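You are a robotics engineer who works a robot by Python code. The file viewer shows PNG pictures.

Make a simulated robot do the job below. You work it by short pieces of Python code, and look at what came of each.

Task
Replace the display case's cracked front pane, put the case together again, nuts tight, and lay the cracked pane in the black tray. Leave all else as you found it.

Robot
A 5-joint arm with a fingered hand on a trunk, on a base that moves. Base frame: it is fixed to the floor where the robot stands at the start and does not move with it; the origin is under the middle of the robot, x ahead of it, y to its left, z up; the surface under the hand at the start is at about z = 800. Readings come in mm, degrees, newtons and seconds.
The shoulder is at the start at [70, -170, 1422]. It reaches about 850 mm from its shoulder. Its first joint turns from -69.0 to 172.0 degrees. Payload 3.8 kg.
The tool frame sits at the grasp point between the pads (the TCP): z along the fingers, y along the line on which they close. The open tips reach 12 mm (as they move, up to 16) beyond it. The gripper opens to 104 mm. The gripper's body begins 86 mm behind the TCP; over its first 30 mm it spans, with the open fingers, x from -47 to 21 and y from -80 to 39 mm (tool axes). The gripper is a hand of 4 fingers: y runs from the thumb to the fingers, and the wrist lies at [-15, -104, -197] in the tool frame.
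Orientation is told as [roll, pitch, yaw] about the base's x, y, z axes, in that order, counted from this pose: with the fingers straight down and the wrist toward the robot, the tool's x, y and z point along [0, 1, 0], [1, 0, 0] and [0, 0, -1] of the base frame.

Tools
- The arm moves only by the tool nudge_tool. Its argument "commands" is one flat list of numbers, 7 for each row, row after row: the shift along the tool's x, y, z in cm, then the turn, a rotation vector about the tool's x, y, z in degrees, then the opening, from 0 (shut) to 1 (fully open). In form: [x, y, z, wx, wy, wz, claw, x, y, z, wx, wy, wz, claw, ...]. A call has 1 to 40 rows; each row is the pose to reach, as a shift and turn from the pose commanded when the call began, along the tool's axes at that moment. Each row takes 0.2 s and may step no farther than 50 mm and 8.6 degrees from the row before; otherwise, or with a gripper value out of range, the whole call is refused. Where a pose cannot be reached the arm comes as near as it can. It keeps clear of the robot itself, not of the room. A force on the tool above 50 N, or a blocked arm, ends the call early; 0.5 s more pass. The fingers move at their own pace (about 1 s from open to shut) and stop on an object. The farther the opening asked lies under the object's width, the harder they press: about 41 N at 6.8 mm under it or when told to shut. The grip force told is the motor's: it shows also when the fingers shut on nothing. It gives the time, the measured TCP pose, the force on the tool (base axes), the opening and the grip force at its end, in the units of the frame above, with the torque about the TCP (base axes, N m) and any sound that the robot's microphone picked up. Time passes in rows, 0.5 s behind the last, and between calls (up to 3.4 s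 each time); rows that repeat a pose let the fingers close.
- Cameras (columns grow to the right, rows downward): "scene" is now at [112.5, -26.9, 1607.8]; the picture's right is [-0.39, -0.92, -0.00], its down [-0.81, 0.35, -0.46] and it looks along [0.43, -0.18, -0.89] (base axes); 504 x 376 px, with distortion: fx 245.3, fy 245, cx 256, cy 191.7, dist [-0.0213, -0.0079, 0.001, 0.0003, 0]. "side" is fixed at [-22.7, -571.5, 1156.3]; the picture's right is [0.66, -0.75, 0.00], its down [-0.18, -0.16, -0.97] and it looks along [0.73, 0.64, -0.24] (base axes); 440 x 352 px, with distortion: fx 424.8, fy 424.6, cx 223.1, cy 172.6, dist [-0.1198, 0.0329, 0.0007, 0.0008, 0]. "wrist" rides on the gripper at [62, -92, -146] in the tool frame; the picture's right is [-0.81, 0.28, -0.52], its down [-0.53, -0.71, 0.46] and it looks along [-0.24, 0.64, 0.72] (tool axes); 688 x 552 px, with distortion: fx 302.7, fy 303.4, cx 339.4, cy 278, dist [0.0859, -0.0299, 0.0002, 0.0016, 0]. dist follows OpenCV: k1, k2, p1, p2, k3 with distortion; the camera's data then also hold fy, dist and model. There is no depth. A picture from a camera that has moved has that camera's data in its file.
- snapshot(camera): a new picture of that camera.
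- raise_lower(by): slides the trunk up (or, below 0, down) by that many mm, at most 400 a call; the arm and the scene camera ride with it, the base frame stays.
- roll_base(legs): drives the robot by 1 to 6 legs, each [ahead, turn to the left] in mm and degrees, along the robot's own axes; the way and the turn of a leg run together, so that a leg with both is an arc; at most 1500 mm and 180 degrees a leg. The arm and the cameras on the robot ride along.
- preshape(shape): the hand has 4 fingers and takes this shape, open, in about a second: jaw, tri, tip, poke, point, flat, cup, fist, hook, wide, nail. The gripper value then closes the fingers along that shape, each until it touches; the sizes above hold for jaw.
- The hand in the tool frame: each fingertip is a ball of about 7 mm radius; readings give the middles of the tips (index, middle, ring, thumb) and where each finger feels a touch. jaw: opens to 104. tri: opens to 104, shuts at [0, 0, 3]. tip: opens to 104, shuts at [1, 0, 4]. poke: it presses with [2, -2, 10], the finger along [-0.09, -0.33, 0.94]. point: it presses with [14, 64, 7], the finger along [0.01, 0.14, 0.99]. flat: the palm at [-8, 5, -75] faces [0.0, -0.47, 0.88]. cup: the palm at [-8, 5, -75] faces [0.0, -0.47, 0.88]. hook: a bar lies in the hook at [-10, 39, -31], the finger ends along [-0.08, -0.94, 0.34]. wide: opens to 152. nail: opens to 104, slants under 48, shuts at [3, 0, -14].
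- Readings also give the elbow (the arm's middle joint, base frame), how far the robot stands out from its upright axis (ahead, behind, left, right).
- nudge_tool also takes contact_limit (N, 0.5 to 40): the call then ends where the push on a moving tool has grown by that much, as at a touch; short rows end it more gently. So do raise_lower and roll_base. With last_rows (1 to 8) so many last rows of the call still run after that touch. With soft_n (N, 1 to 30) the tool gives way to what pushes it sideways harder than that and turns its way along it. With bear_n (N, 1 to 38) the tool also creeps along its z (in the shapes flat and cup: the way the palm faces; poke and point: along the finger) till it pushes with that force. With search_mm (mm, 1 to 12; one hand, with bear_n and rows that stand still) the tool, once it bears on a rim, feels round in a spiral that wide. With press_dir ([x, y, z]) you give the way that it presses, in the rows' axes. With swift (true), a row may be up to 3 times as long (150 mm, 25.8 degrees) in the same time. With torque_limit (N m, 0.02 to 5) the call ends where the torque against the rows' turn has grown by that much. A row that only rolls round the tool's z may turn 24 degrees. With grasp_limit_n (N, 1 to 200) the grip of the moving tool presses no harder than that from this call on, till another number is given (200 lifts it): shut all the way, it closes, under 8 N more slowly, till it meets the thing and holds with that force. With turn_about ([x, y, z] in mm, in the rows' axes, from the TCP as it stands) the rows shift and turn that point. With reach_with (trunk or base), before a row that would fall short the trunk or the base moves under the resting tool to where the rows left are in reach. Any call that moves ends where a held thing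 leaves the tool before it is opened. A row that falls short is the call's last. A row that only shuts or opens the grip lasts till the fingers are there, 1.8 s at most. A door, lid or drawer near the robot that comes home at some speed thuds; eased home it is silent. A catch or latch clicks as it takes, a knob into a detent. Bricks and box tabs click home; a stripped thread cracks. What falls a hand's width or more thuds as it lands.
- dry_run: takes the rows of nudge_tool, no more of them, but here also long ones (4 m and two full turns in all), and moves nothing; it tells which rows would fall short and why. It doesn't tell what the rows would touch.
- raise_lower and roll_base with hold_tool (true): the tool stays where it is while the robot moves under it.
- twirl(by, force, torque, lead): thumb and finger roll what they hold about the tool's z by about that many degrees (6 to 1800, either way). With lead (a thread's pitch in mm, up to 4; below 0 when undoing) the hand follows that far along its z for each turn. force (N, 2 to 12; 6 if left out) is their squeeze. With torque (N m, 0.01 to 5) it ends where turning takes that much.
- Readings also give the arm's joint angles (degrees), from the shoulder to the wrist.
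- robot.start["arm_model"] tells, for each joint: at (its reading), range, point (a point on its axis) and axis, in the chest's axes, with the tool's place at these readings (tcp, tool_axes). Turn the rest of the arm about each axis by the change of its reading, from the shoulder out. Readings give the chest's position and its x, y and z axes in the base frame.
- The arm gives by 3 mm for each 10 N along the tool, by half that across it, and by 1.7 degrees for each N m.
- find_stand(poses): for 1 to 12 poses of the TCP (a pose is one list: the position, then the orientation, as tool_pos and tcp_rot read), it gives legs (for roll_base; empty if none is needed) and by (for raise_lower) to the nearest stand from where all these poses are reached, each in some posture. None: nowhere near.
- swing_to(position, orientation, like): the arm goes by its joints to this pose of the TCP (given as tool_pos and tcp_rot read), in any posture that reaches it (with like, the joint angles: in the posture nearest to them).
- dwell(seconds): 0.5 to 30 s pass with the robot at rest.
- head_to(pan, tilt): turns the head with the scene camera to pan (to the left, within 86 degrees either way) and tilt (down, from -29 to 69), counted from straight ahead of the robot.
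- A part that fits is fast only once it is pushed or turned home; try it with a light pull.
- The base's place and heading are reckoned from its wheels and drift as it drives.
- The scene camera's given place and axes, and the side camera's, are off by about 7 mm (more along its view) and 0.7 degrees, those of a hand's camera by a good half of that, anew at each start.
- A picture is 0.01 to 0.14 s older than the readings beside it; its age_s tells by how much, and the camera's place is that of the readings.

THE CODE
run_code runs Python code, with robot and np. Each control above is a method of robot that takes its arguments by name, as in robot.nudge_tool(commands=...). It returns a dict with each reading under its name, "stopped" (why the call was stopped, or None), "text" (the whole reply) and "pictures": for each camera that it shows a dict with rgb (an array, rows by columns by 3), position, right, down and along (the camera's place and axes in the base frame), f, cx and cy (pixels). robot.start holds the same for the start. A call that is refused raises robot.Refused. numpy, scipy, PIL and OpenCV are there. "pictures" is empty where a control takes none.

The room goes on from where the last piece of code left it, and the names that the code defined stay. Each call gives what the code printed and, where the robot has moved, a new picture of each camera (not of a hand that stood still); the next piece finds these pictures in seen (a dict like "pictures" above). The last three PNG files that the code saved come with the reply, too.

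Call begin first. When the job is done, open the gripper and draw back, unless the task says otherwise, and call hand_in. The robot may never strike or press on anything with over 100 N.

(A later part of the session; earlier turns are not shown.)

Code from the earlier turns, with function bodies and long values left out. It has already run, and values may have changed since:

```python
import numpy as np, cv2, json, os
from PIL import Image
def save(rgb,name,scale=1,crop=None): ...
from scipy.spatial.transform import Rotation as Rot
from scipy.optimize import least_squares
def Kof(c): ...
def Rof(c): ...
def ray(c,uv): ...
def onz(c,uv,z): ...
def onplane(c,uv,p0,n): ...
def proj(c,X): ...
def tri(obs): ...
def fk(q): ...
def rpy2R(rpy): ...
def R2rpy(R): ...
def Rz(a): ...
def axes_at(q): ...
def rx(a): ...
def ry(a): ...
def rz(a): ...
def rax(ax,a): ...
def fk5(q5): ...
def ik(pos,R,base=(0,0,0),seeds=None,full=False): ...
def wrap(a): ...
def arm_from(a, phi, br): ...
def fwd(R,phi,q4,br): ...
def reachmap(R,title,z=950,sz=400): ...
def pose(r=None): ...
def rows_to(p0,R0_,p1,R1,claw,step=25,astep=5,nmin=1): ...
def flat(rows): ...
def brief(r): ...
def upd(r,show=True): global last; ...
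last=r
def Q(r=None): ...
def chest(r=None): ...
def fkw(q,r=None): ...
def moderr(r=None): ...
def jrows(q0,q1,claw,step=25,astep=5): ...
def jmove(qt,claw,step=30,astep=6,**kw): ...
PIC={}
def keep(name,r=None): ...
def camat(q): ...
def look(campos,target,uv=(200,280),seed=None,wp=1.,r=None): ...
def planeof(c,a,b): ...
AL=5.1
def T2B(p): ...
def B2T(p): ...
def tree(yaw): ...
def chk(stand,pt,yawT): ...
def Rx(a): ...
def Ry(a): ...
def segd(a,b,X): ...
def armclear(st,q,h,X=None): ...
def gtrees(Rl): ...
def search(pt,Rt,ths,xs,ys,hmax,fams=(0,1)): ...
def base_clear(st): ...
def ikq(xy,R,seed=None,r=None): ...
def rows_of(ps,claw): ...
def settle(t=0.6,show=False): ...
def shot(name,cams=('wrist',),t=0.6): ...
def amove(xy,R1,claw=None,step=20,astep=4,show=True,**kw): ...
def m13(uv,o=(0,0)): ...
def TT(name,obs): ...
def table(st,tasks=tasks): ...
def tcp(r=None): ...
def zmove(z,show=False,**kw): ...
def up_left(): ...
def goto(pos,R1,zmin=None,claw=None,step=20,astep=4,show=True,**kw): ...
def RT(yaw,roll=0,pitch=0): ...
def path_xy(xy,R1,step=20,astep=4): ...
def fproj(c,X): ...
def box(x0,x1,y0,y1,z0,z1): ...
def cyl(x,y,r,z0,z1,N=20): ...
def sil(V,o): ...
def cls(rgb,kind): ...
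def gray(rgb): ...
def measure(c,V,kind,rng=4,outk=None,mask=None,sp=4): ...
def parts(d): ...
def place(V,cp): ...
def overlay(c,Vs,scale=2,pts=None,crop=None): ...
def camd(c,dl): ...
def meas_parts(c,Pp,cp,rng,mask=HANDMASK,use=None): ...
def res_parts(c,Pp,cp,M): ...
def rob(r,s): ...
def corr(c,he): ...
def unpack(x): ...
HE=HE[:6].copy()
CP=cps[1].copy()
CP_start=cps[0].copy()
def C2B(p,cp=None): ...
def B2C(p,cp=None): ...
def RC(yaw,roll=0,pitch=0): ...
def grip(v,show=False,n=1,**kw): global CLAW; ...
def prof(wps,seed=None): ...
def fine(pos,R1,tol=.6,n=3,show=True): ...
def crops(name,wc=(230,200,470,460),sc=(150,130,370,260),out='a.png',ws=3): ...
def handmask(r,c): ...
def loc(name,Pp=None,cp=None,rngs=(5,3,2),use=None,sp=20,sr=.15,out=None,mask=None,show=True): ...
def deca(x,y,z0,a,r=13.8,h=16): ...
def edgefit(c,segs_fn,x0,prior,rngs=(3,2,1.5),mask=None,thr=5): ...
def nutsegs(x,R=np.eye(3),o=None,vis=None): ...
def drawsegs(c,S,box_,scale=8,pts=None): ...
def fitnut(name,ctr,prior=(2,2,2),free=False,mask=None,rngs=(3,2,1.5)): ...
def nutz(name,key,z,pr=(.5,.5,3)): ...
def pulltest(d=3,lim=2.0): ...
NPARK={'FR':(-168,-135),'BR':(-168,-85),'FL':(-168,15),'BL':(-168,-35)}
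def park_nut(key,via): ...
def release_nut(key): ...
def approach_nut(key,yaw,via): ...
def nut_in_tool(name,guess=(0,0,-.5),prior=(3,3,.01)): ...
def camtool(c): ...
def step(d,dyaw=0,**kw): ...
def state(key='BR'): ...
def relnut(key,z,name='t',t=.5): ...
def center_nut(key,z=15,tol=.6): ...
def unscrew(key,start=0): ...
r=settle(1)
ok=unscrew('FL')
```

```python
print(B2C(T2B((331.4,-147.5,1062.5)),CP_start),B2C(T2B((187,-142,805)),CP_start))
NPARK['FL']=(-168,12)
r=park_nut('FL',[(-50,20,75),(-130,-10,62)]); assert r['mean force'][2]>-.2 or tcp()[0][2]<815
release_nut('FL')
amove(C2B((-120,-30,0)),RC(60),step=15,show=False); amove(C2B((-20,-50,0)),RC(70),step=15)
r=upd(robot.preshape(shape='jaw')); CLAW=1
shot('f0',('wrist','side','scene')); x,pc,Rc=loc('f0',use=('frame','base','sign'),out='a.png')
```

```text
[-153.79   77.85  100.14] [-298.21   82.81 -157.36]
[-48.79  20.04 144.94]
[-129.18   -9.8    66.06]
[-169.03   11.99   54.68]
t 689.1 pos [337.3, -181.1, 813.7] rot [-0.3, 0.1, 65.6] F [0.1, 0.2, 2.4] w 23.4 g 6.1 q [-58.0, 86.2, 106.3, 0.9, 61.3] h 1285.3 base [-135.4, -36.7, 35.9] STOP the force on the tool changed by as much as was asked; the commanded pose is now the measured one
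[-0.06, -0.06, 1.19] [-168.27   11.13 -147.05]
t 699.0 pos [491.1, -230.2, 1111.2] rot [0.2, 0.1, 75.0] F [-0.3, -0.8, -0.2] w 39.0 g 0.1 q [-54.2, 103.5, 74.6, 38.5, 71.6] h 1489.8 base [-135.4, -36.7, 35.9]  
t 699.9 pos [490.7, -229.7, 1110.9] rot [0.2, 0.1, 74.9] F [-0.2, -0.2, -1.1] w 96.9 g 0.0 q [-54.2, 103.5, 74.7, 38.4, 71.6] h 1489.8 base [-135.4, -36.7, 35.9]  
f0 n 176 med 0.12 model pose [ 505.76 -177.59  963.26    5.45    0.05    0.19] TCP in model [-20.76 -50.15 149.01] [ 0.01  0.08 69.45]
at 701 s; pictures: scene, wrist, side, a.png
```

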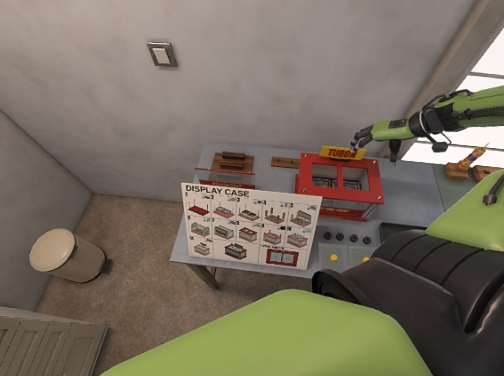

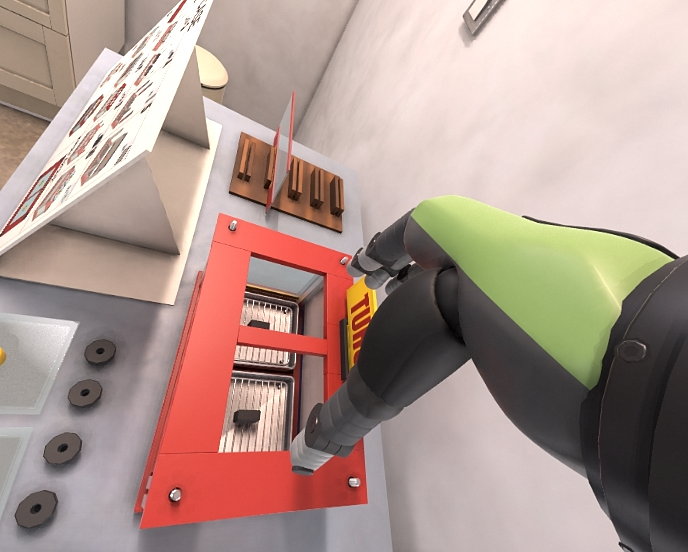

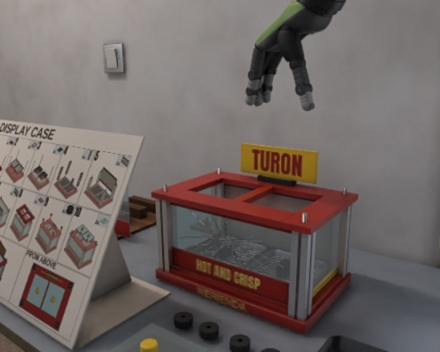

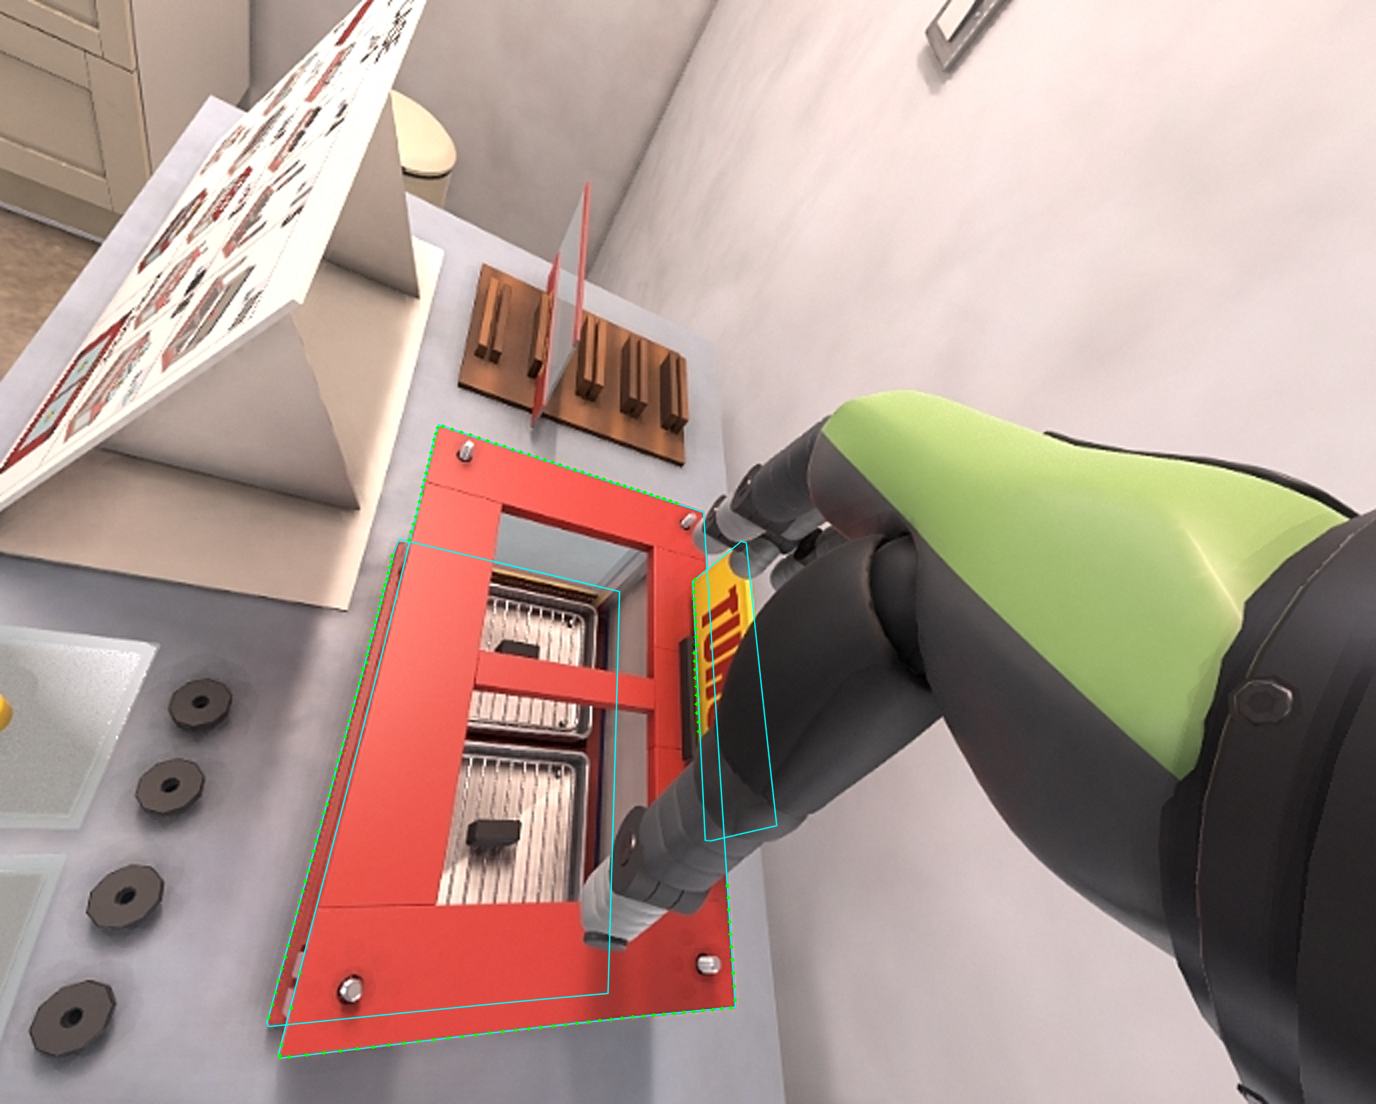

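```python
c=corr(PIC['f0']['wrist'],HE); xf0=x
for n,uv in dict(LFL=(501,504),LBL=(653,545),LFR=(479,652),LBR=(654,678),RFL=(474,688),RBL=(655,712),RFR=(436,905),holder1=(682,641),holder2=(684,757),hFR=(349,990),hBR=(706,965)).items():
    print(n,B2C(onz(c,np.array(uv)/2-.5,xf0[2]),xf0))
cn={k:corr(PIC[k]['wrist'],HE) for k in ('f0','n1','l4','n6','seatFL','offFL')}
for nm,obs in dict(TL=[('f0',(588/2,184/2)),('n1',(301/2,168/2)),('seatFL',(415,138)),('offFL',(398,158))],TR=[('f0',(577/2,340/2)),('n1',(346/2,420/2)),('l4',(150,97))],BR=[('f0',(533/2,425/2)),('n1',(331/2,509/2)),('l4',(144,191))]).items():
    X,e=tri([(cn[k],np.array(uv)-.5) for k,uv in obs]); print('spare',nm,B2C(X),e)
# table frame of the start expressed through the case
CT0=B2T(CP_start[:3]); print('case in T',CT0,CP_start[3]-AL)
def stand_now():
    c,A=chest(); b=B2C(c); return np.array([b[0]+CT0[0],b[1]+CT0[1],np.degrees(np.arctan2(A[1,0],A[0,0]))-CP[3]])
print(stand_now())
tk=[('frame',(CT0[0]+8,CT0[1],955),(90,)),('fpark',(510,-545,815),(90,)),('fpark2',(540,-520,815),(0,)),('pane',(CT0[0]-75,CT0[1],940),(0,))]
for st in ((-150,-330,60),(-130,-300,55),(-150,-380,65),(-110,-330,60),(-170,-420,70)): table(st,tk)
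```

```text
LFL [-50.27  98.77   0.  ]
LBL [ 49.25 100.26   0.  ]
LFR [-49.84   7.68   0.  ]
LBR [49.21  9.53  0.  ]
RFL [-49.48 -10.71   0.  ]
RBL [ 49.69 -10.05   0.  ]
RFR [-50.27 -99.25   0.  ]
holder1 [68.97 36.26  0.  ]
holder2 [ 67.63 -32.51   0.  ]
hFR [ -74.98 -124.1     0.  ]
hBR [  75.79 -124.56    0.  ]
spare TL [  1.17 552.27 -41.96] [1.25 1.04 1.32 1.02]
spare TR [ -0.01 307.43 -37.75] [2.18 1.04 1.78]
spare BR [   0.36  307.29 -151.79] [2.57 2.21 2.71]
case in T [ 484.89 -225.93  962.36] -0.2165025840198691
[-142.66  -28.23   30.44]
stand [-150. -330.   60.] clear 76
   frame [ 412. -505.]  | 90: m13 h1338 c153
   fpark [ 144. -679.]  | 90: m6 h1216 c304
   fpark2 [ 180. -693.]  | 0: m6 h1321 c319
   pane [ 370. -433.]  | 0: -
stand [-130. -300.   55.] clear 61
   frame [ 418. -468.]  | 90: m14 h1335 c151
   fpark [ 166. -665.]  | 90: m5 h1221 c293
   fpark2 [ 204. -675.]  | 0: m8 h1322 c317
   pane [ 370. -400.]  | 0: -
stand [-150. -380.   65.] clear 72
   frame [ 411. -518.]  | 90: m14 h1342 c150
   fpark [ 129. -668.]  | 90: m6 h1249 c337
   fpark2 [ 165. -685.]  | 0: m4 h1327 c318
   pane [ 376. -442.]  | 0: -
stand [-110. -330.   60.] clear 36
   frame [ 392. -470.]  | 90: m12 h1364 c154
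   fpark [ 124. -644.]  | 90: m4 h1265 c310
   fpark2 [ 160. -658.]  | 0: m14 h1363 c319
   pane [ 350. -398.]  | 0: -
stand [-170. -420.   70.] clear 87
   frame [ 409. -557.]  | 90: m14 h1333 c152
   fpark [ 115. -682.]  | 90: m8 h1246 c354
   fpark2 [ 149. -701.]  | 0: -
   pane [ 381. -479.]  | 0: -
at 701 s; pictures: none, as the robot has not moved
```

```python
tk=[('frame',(CT0[0]+5,CT0[1],955),(90,)),('fpark',(505,-538,815),(90,))]
for st in ((-143,-400,60),(-143,-420,60),(-143,-430,65)): table(st,tk)
def rel2odo(x,y): c,A=chest(); return c+A@[x,y,0]
def heading(): c,A=chest(); return np.degrees(np.arctan2(A[1,0],A[0,0]))
amove(rel2odo(480,-480),rpy2R([0,0,heading()+30]))
st=stand_now(); print(st)
r=upd(robot.roll_base(legs=[[0,90-st[2]],[-(st[1]+410),0],[0,-30]])); settle(); print(stand_now())
amove(C2B((-10,-70,0)),RC(75)); shot('f1',('wrist','side','scene'))
```

```text
stand [-143. -400.   60.] clear 69
   frame [ 467. -461.]  | 90: m17 h1290 c151
   fpark [ 204. -630.]  | 90: m6 h1259 c369
stand [-143. -420.   60.] clear 69
   frame [ 485. -451.]  | 90: m18 h1275 c149
   fpark [ 222. -620.]  | 90: m7 h1260 c383
stand [-143. -430.   65.] clear 63
   frame [ 452. -487.]  | 90: m15 h1309 c150
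   fpark [ 176. -633.]  | 90: m7 h1279 c383
t 702.0 pos [532.9, -146.7, 1173.6] rot [0.2, 0.1, 66.0] F [0.5, -0.4, 0.2] w 103.6 g 0.1 q [-48.8, 114.2, 80.8, 28.7, 90.7] h 1487.1 base [-135.4, -36.7, 35.9]  
[-142.09  -27.58   30.44]
t 708.8 pos [538.6, -189.6, 1172.5] rot [0.1, -0.1, 95.3] F [0.7, 0.1, 0.0] w 103.6 g 0.2 q [-48.7, 114.0, 81.0, 28.4, 90.5] h 1487.7 base [-96.8, -422.7, 65.6]  
[-140.7  -415.62   59.86]
t 710.7 pos [502.0, -248.0, 1085.2] rot [0.2, -0.1, 80.3] F [-0.3, 0.1, 0.1] w 103.6 g 0.1 q [-52.1, 101.0, 93.5, 5.9, 89.1] h 1487.4 base [-96.8, -422.7, 65.6]
at 711 s; pictures: scene, wrist, side
```

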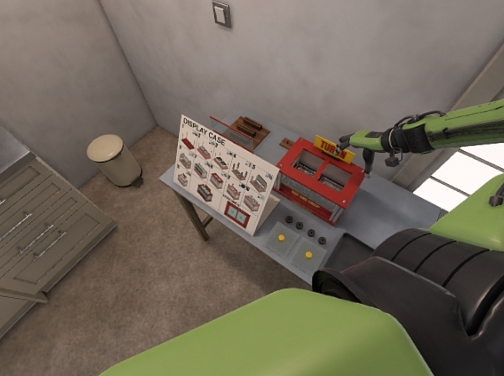

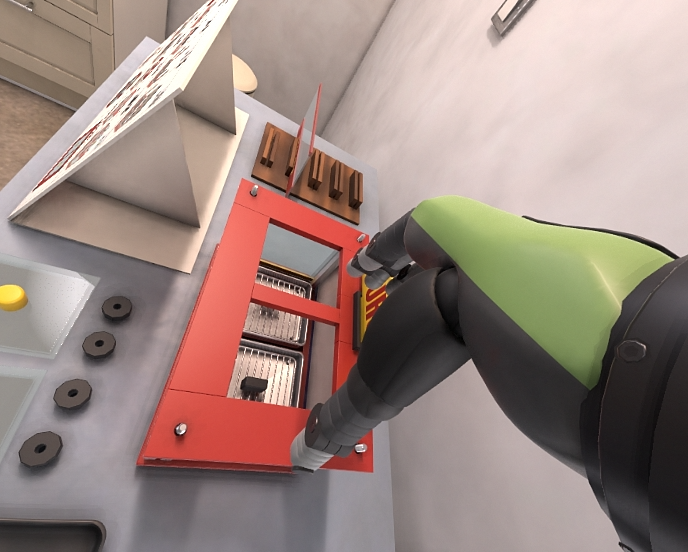

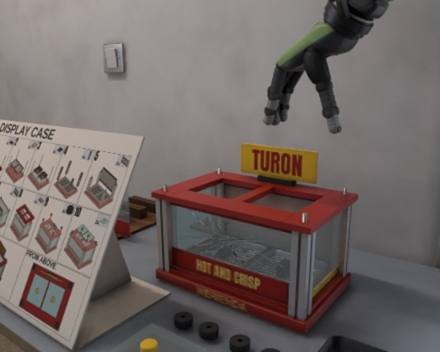

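```python
def coarse(name,pts,cp=None,cam='wrist'):
    cp=CP if cp is None else cp; c=corr(PIC[name][cam],HE)
    X=np.array([p for p,_ in pts],float); U=np.array([u for _,u in pts],float)-.5
    z=least_squares(lambda x:np.r_[(fproj(c,place(X,x))-U).ravel(),(x[2]-cp[2])/1.],cp[:4]); print('coarse',z.x,np.abs(z.fun).max()); return z.x
CP_N=CP.copy()
g=coarse('f1',[((-91,141,0),(243,179)),((-91,-141,0),(138,465)),((91,-141,0),(373,472)),((-75,-125,0),(180,430)),((-75,125,0),(255,193))])
FU=('frame','base','sign')
x,pc,Rc=loc('f1',cp=g,use=FU); xs=[x]; CP=x[:4].copy(); CP[2]=961.6
for nm,p,yw in (('f2',(-10,-130,90),50),('f3',(5,0,70),90)):
    goto(C2B(p),RC(yw),zmin=1040,show=False); shot(nm,('wrist','side')); xs.append(loc(nm,use=FU,out='a.png')[0])
CP=np.mean(xs,0)[:4]; print(CP,stand_now())
```

```text
coarse [ 508.01 -163.7   962.52    6.1 ] 5.27136315560324
f1 n 175 med 0.34 model pose [ 506.4  -161.69  962.69    5.86   -0.13   -0.33] TCP in model [-12.65 -82.95 121.27] [ 0.65 -0.14 74.74]
   >> out of reach, approached as far as the arm can : row 1
f2 n 181 med 0.16 model pose [ 506.07 -161.34  961.64    6.12    0.05    0.1 ] TCP in model [ -10.34 -132.18   84.55] [-0.31 -0.12 49.78]
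f3 n 104 med 0.08 model pose [ 508.02 -160.42  961.53    6.06    0.01    0.  ] TCP in model [ 6.39 -1.6  70.42] [ 0.2   0.11 89.64]
[ 506.83 -161.15  961.95    6.01] [-146.09 -423.36   59.21]
at 722 s; pictures: scene, wrist, side, a.png
```

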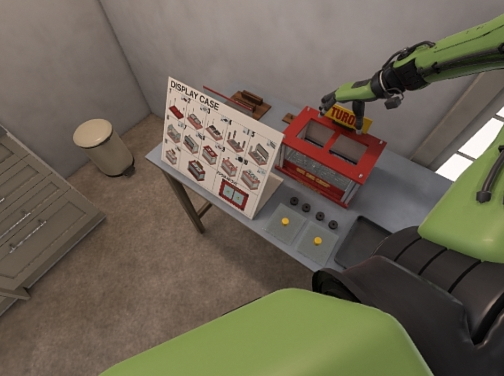

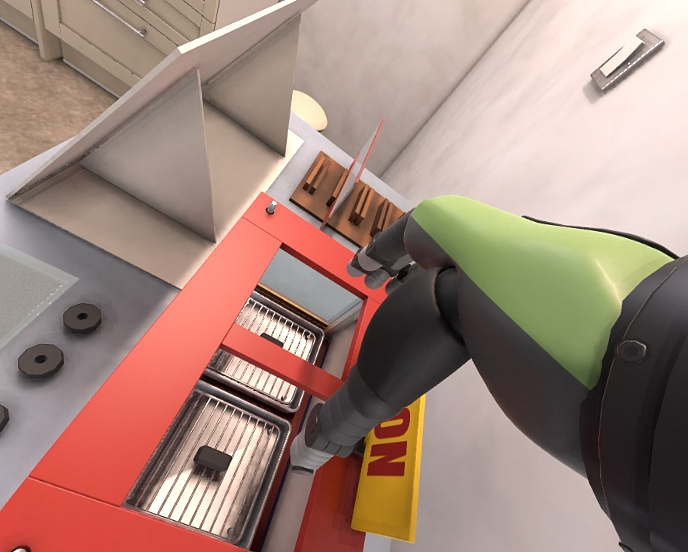

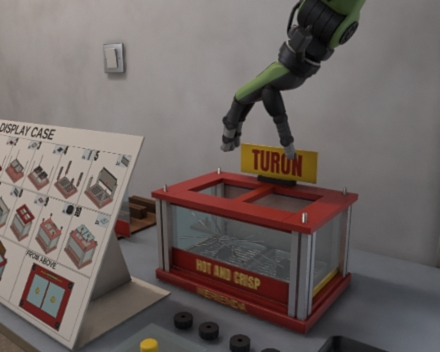

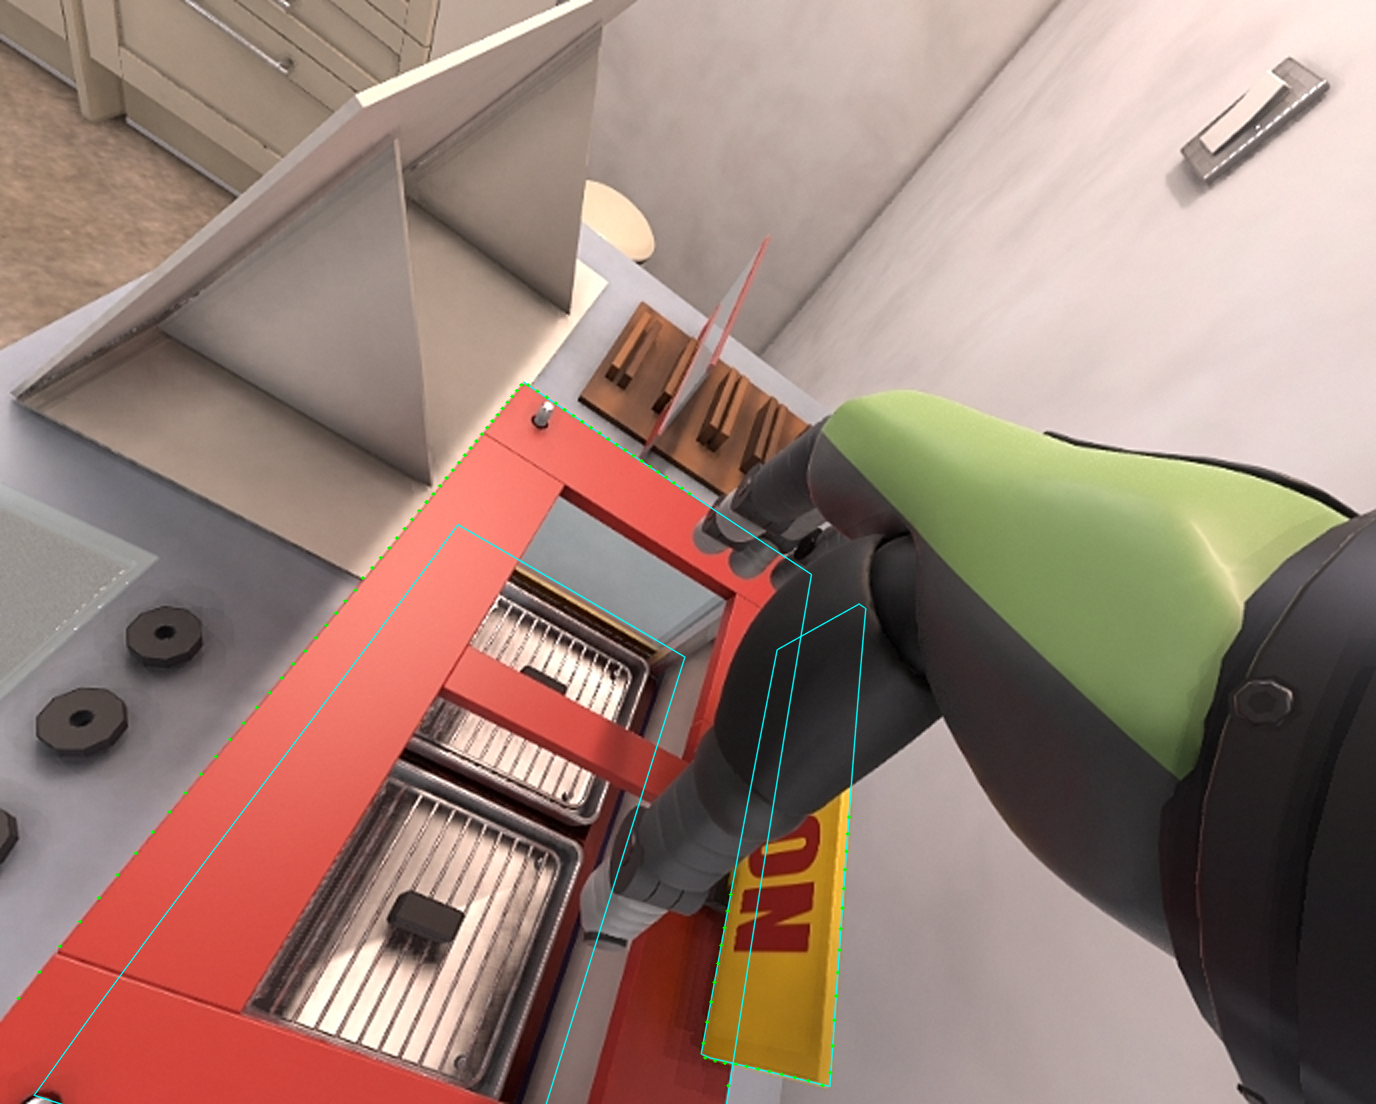

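```python
SHORT='out of reach, approached as far as the arm can'
def amove(xy,R1,claw=None,step=20,astep=4,show=True,**kw):
    claw=CLAW if claw is None else claw; tries=0
    while True:
        qs,ps=path_xy(xy,R1,step,astep)
        r=upd(robot.nudge_tool(commands=flat(rows_of(ps[:39],claw)),**kw),show and len(ps)<=39)
        if SHORT in r and not r['stopped']:
            tries+=1
            if tries>2: raise RuntimeError('keeps falling short')
            settle(.5); continue
        if len(ps)<=39 or r['stopped']: return r
grip(.5); fine(C2B((6,0,70)),RC(90))
r=zmove(CP[2]+20,contact_limit=3); settle(); fine(C2B((6,0,20)),RC(90))
r=zmove(CP[2]-3.5,True,contact_limit=3); shot('f4',('wrist','side')); print(B2C(tcp()[0])); loc('f4',use=FU); print(last['fingertips'])
crops('f4')
```

```text
C [ 6.34  1.07 70.84] err [0.23 1.1  0.84] rot err [ 0.13 -0.29 -0.11]
C [ 6.85  0.52 19.02] err [ 0.79  0.61 -0.98] rot err [-0.02  0.2   0.09]
t 738.2 pos [514.1, -160.7, 959.7] rot [0.0, 0.2, 95.9] F [0.3, 0.1, 0.5] w 52.0 g 0.1 q [-47.5, 117.9, 86.2, 24.0, 94.0] h 1262.3 base [-96.8, -422.7, 65.6]  
[ 6.24 -1.09 -3.37]
f4 n 69 med 0.13 model pose [ 507.96 -161.08  960.89    6.16   -0.     -0.  ] TCP in model [ 5.1  -1.05 -2.3 ] [ 0.    0.2  89.84]
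[[5.7, 32.9, 4.2], [-10.7, 32.6, 4.1], [-27.2, 33.3, 1.1], [0.1, -33.9, 3.2]]
at 739 s; pictures: scene, wrist, side, a.png
```

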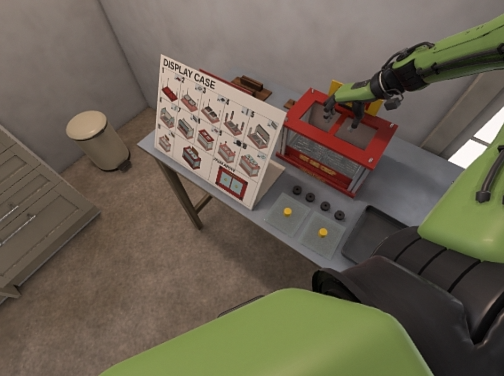

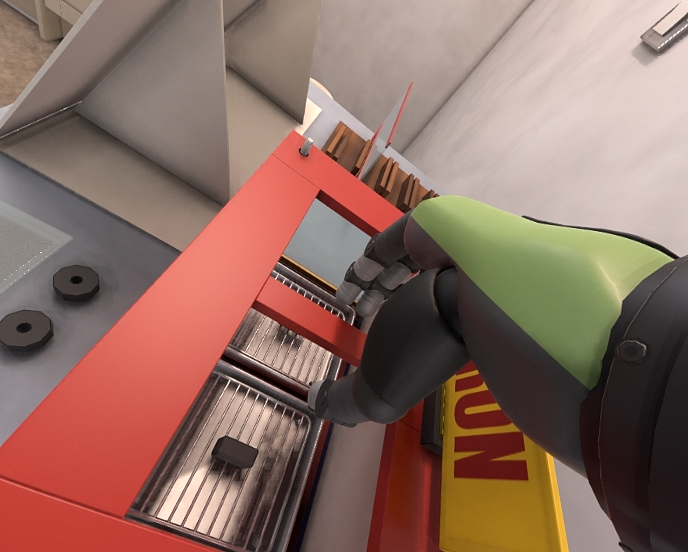

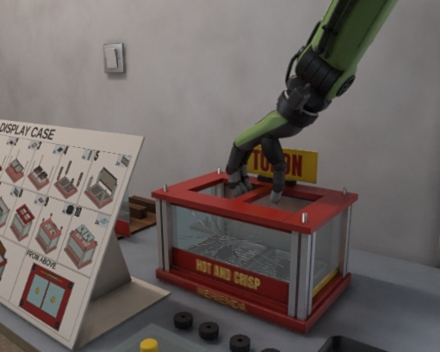

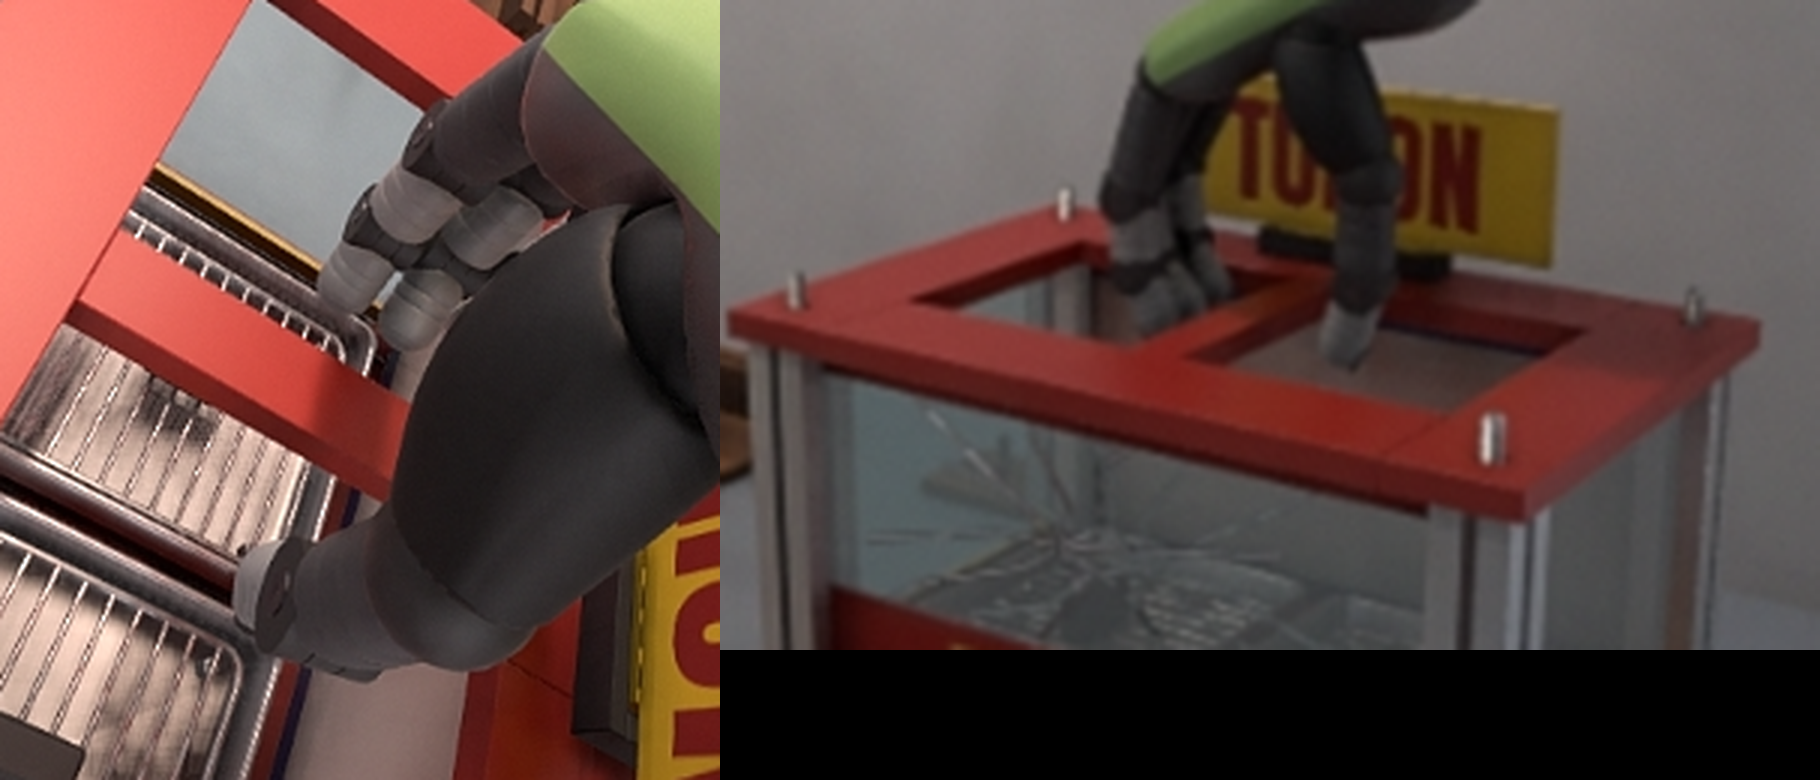

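```python
r=grip(0,True,grasp_limit_n=30); shot('f5',('wrist','side'),1); print(last.get('touch'),last['mean force'],last['moment'],last['width'],last['grasp_force'])
FD=dict(a=91.1,b=140.7,ox=50,oy=99.7,bar=9.6,sx=73.2,sy=74.5,sz0=9.1,sz1=62.4)
def framesegs(d=None,sign=True):
    d=d or FD; a,b,ox,oy,w=d['a'],d['b'],d['ox'],d['oy'],d['bar']; S=[]
    def rect(x0,x1,y0,y1):
        p=[(x0,y0,0),(x1,y0,0),(x1,y1,0),(x0,y1,0)]; return [(p[i],p[(i+1)%4]) for i in range(4)]
    S+=rect(-a,a,-b,b)+rect(-ox,ox,w,oy)+rect(-ox,ox,-oy,-w)
    S+=[((-a,s*oy,0),(-ox,s*oy,0)) for s in (1,-1)]
    if sign:
        x=d['sx']; p=[(x,-d['sy'],d['sz0']),(x,d['sy'],d['sz0']),(x,d['sy'],d['sz1']),(x,-d['sy'],d['sz1'])]; S+=[(p[i],p[(i+1)%4]) for i in (0,3)]
    return np.array(S,float)
def placeS(S,x): return place(S.reshape(-1,3),x).reshape(-1,2,3)
def fitframe(name,x0,prior=(10,10,10,3,3,3),out=None,rngs=(5,3,2,1.5),sign=True):
    c=corr(PIC[name]['wrist'],HE); m=handmask(PIC[name]['r'],c); S=framesegs(sign=sign); x0=np.r_[x0,0,0][:6]
    x,med,pts,sc=edgefit(c,lambda x:placeS(S,x),x0,np.array(prior,float),rngs,m,thr=8)
    p,R=camtool(PIC[name]['wrist']); Rm=Rot.from_euler('xyz',[x[4],x[5],x[3]],degrees=True).as_matrix()
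    pc=Rm.T@(p-x[:3]); Rc=Rm.T@R
    print(name,'n',len(pts),'med',round(med,2),'frame in C',B2C(x[:3]),np.r_[x[3]-CP[3],x[4:]],'| TCP in frame',pc,R2rpy(Rc))
    if out: Image.fromarray(drawsegs(c,placeS(S,x),(0,0,688,552),2,pts)).save(out)
    return x,pc,Rc
for k in ('f1','f2','f3','f4'): fitframe(k,CP)
xg,pg,Rg=fitframe('f5',CP,out='a.png')
```

```text
t 741.1 pos [513.6, -160.9, 959.4] rot [0.0, 0.2, 96.2] F [-1.2, 0.7, -0.1] w 12.6 g 30.4 q [-47.5, 117.8, 86.2, 24.2, 93.7] h 1262.2 base [-96.8, -422.7, 65.6]  
[[1.8, 10.4, 3.6], [-9.9, 9.8, 5.1], [-28.1, 9.3, -0.4], [-0.3, -7.9, 2.1]] [-0.21, 1.59, -0.13] [0.03, 0.01, 0.21] 12.6 30.5
f1 n 352 med 0.3 frame in C [ 1.3  -1.27  0.91] [ 0.32 -0.12  1.02] | TCP in frame [-17.31 -84.05 120.19] [-0.64 -0.53 74.27]
f2 n 438 med 0.31 frame in C [-1.05 -0.43 -0.62] [0.2  0.07 0.33] | TCP in frame [ -11.94 -132.06   84.06] [-0.49 -0.31 49.64]
f3 n 359 med 0.31 frame in C [ 1.29  0.83 -0.89] [-0.04 -0.    0.39] | TCP in frame [ 5.98 -1.2  70.83] [-0.14  0.07 89.56]
f4 n 299 med 0.25 frame in C [ 1.    0.96 -1.2 ] [ 0.08 -0.08 -0.12] | TCP in frame [ 5.38 -1.49 -2.19] [ 0.08  0.18 89.88]
f5 n 284 med 0.27 frame in C [ 1.21 -1.2  -1.91] [-0.29  0.02 -0.04] | TCP in frame [ 4.53 -0.66 -2.24] [ 0.16  0.27 90.6 ]
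at 742 s; pictures: scene, wrist, side, a.png
```

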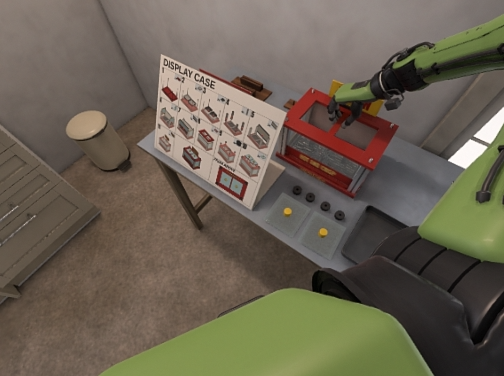

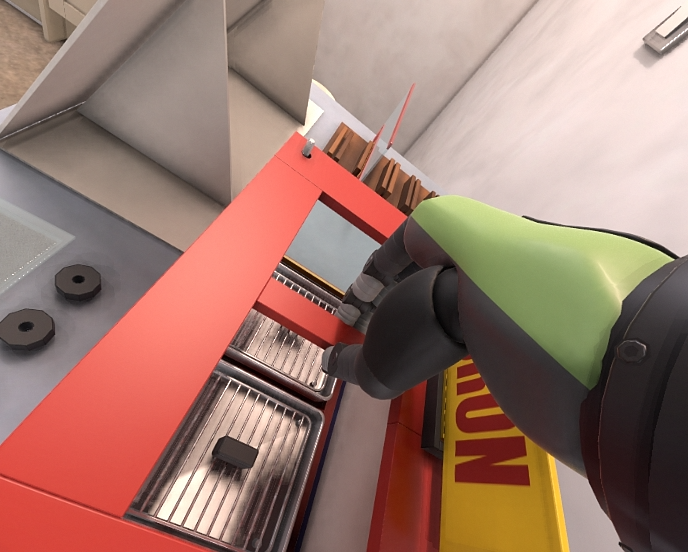

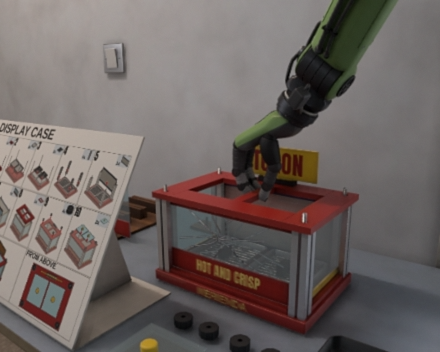

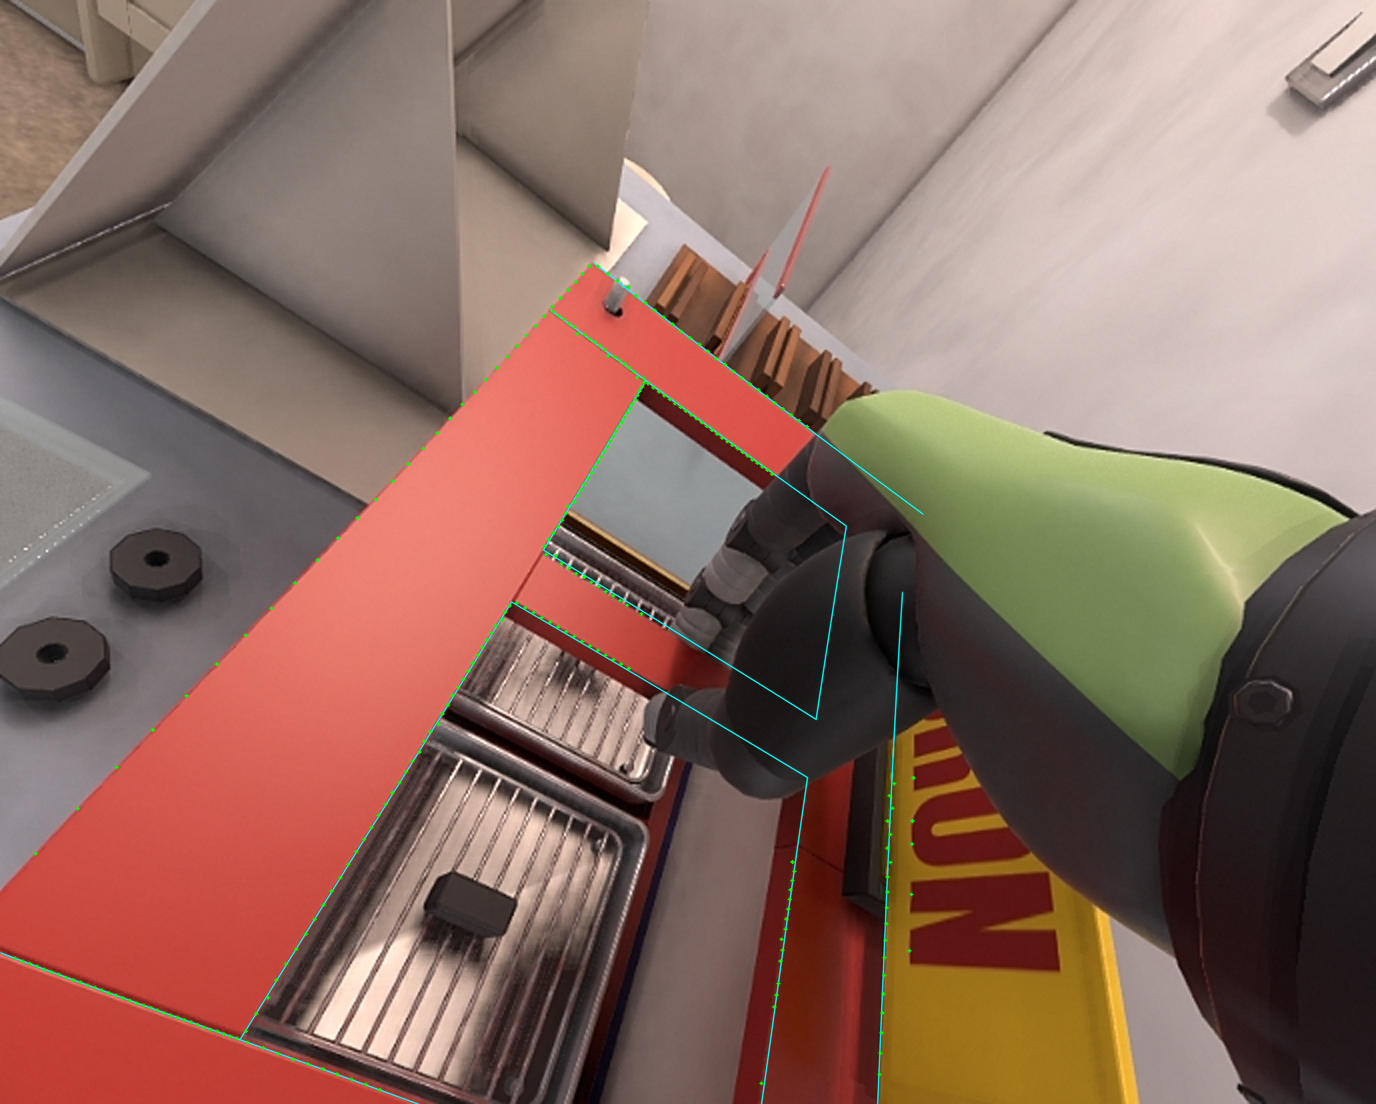

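```python
r=upd(robot.raise_lower(by=6,contact_limit=12)); shot('f6',('wrist','side'),1); print(last['mean force'],last['moment'],last.get('touch'))
fitframe('f6',CP+[0,0,5,0])
crops('f6')
```

```text
t 743.3 pos [512.8, -160.6, 965.1] rot [-0.1, 0.1, 96.2] F [-0.5, 1.2, -2.2] w 12.7 g 30.5 q [-47.4, 117.8, 86.3, 24.0, 93.6] h 1267.8 base [-96.8, -422.7, 65.6]  
[-1.27, 0.35, -2.6] [0.02, 0.03, 0.11] [[7.6, 9.2, 3.5], [-12.1, 9.3, 3.5], [-27.7, 8.8, 0.0], [-1.2, -9.5, 2.4]]
f6 n 235 med 0.32 frame in C [1.41 0.38 3.58] [-0.01 -1.62  0.31] | TCP in frame [ 4.03 -2.82 -0.6 ] [-0.48 -1.72 90.01]
at 744 s; pictures: scene, wrist, side, a.png
```

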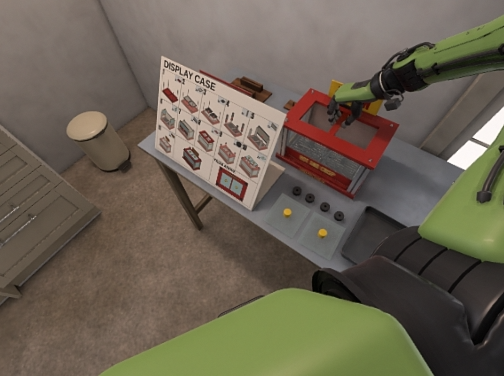

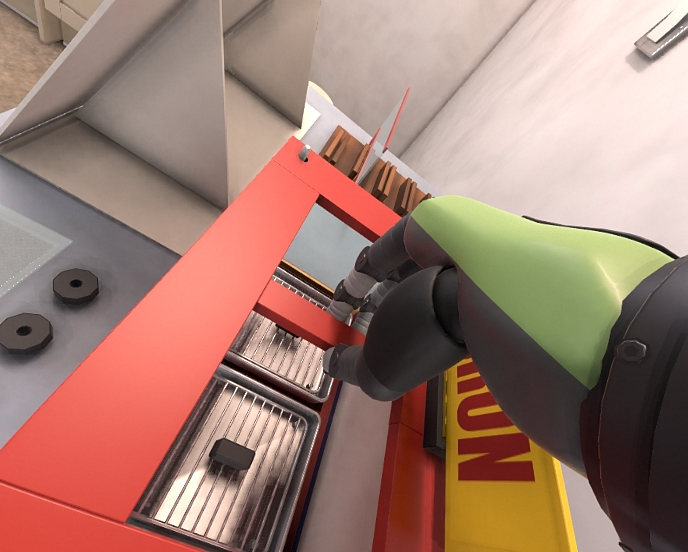

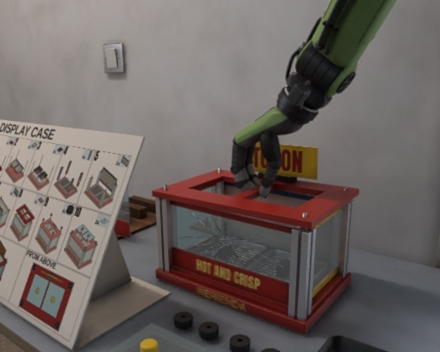

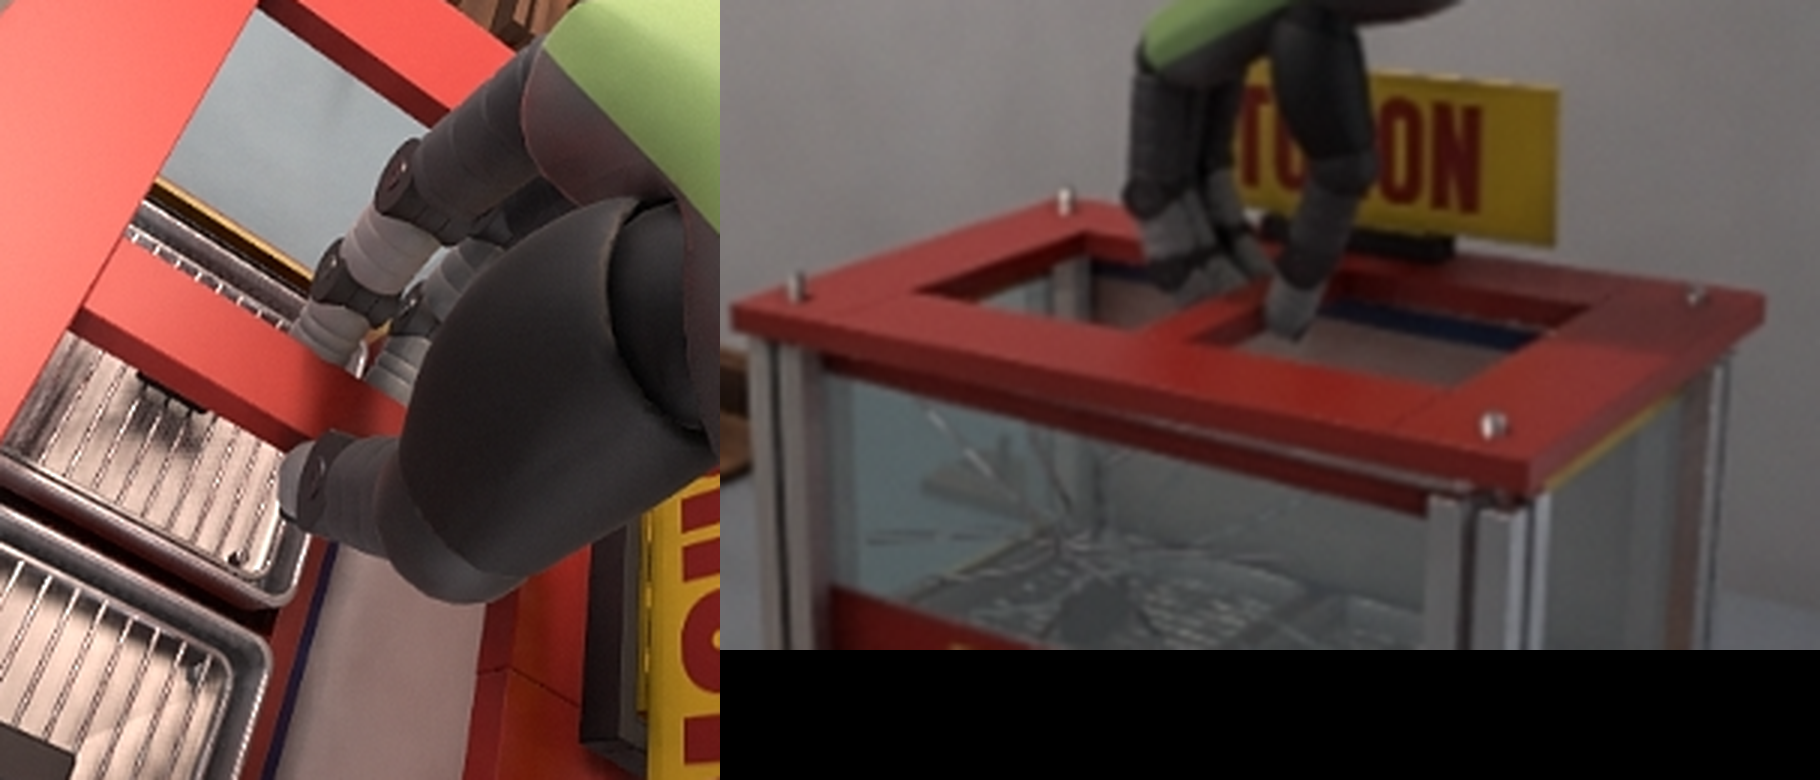

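```python
xf_=np.r_[CP+[1.4,.4,3.6,0],-1.6,.3]
for i in range(2):
    r=upd(robot.raise_lower(by=6,contact_limit=8),False); shot('f7',('wrist','side'),1); print(r['stopped'],last['mean force'],last['moment'],last.get('touch'),last['width'])
    xf_,_,_=fitframe('f7',xf_+[0,0,6,0,0,0],rngs=(8,5,3,2))
    if abs(xf_[4])>4.5: break
crops('f7')
```

```text
None [-0.48, 0.29, -3.16] [-0.08, 0.09, 0.18] [[4.7, 8.9, 2.4], [-10.4, 9.0, 4.0], [-28.1, 8.5, 0.7], [0.0, -9.5, 3.3]] 12.1
f7 n 285 med 0.29 frame in C [ 1.   -0.36  9.85] [-0.53 -1.98 -0.02] | TCP in frame [ 4.98 -0.28 -1.93] [-0.06 -1.97 90.8 ]
None [-0.49, 2.64, -3.85] [-0.12, 0.12, 0.18] [[3.7, 9.1, 3.4], [-10.2, 9.2, 3.1], [-28.2, 9.0, -0.5], [0.5, -8.8, 3.6]] 12.1
f7 n 277 med 0.3 frame in C [ 2.06  0.13 15.47] [-0.52 -4.    0.61] | TCP in frame [ 4.91 -0.56 -2.1 ] [-0.66 -3.85 90.76]
at 748 s; pictures: scene, wrist, side, a.png
```

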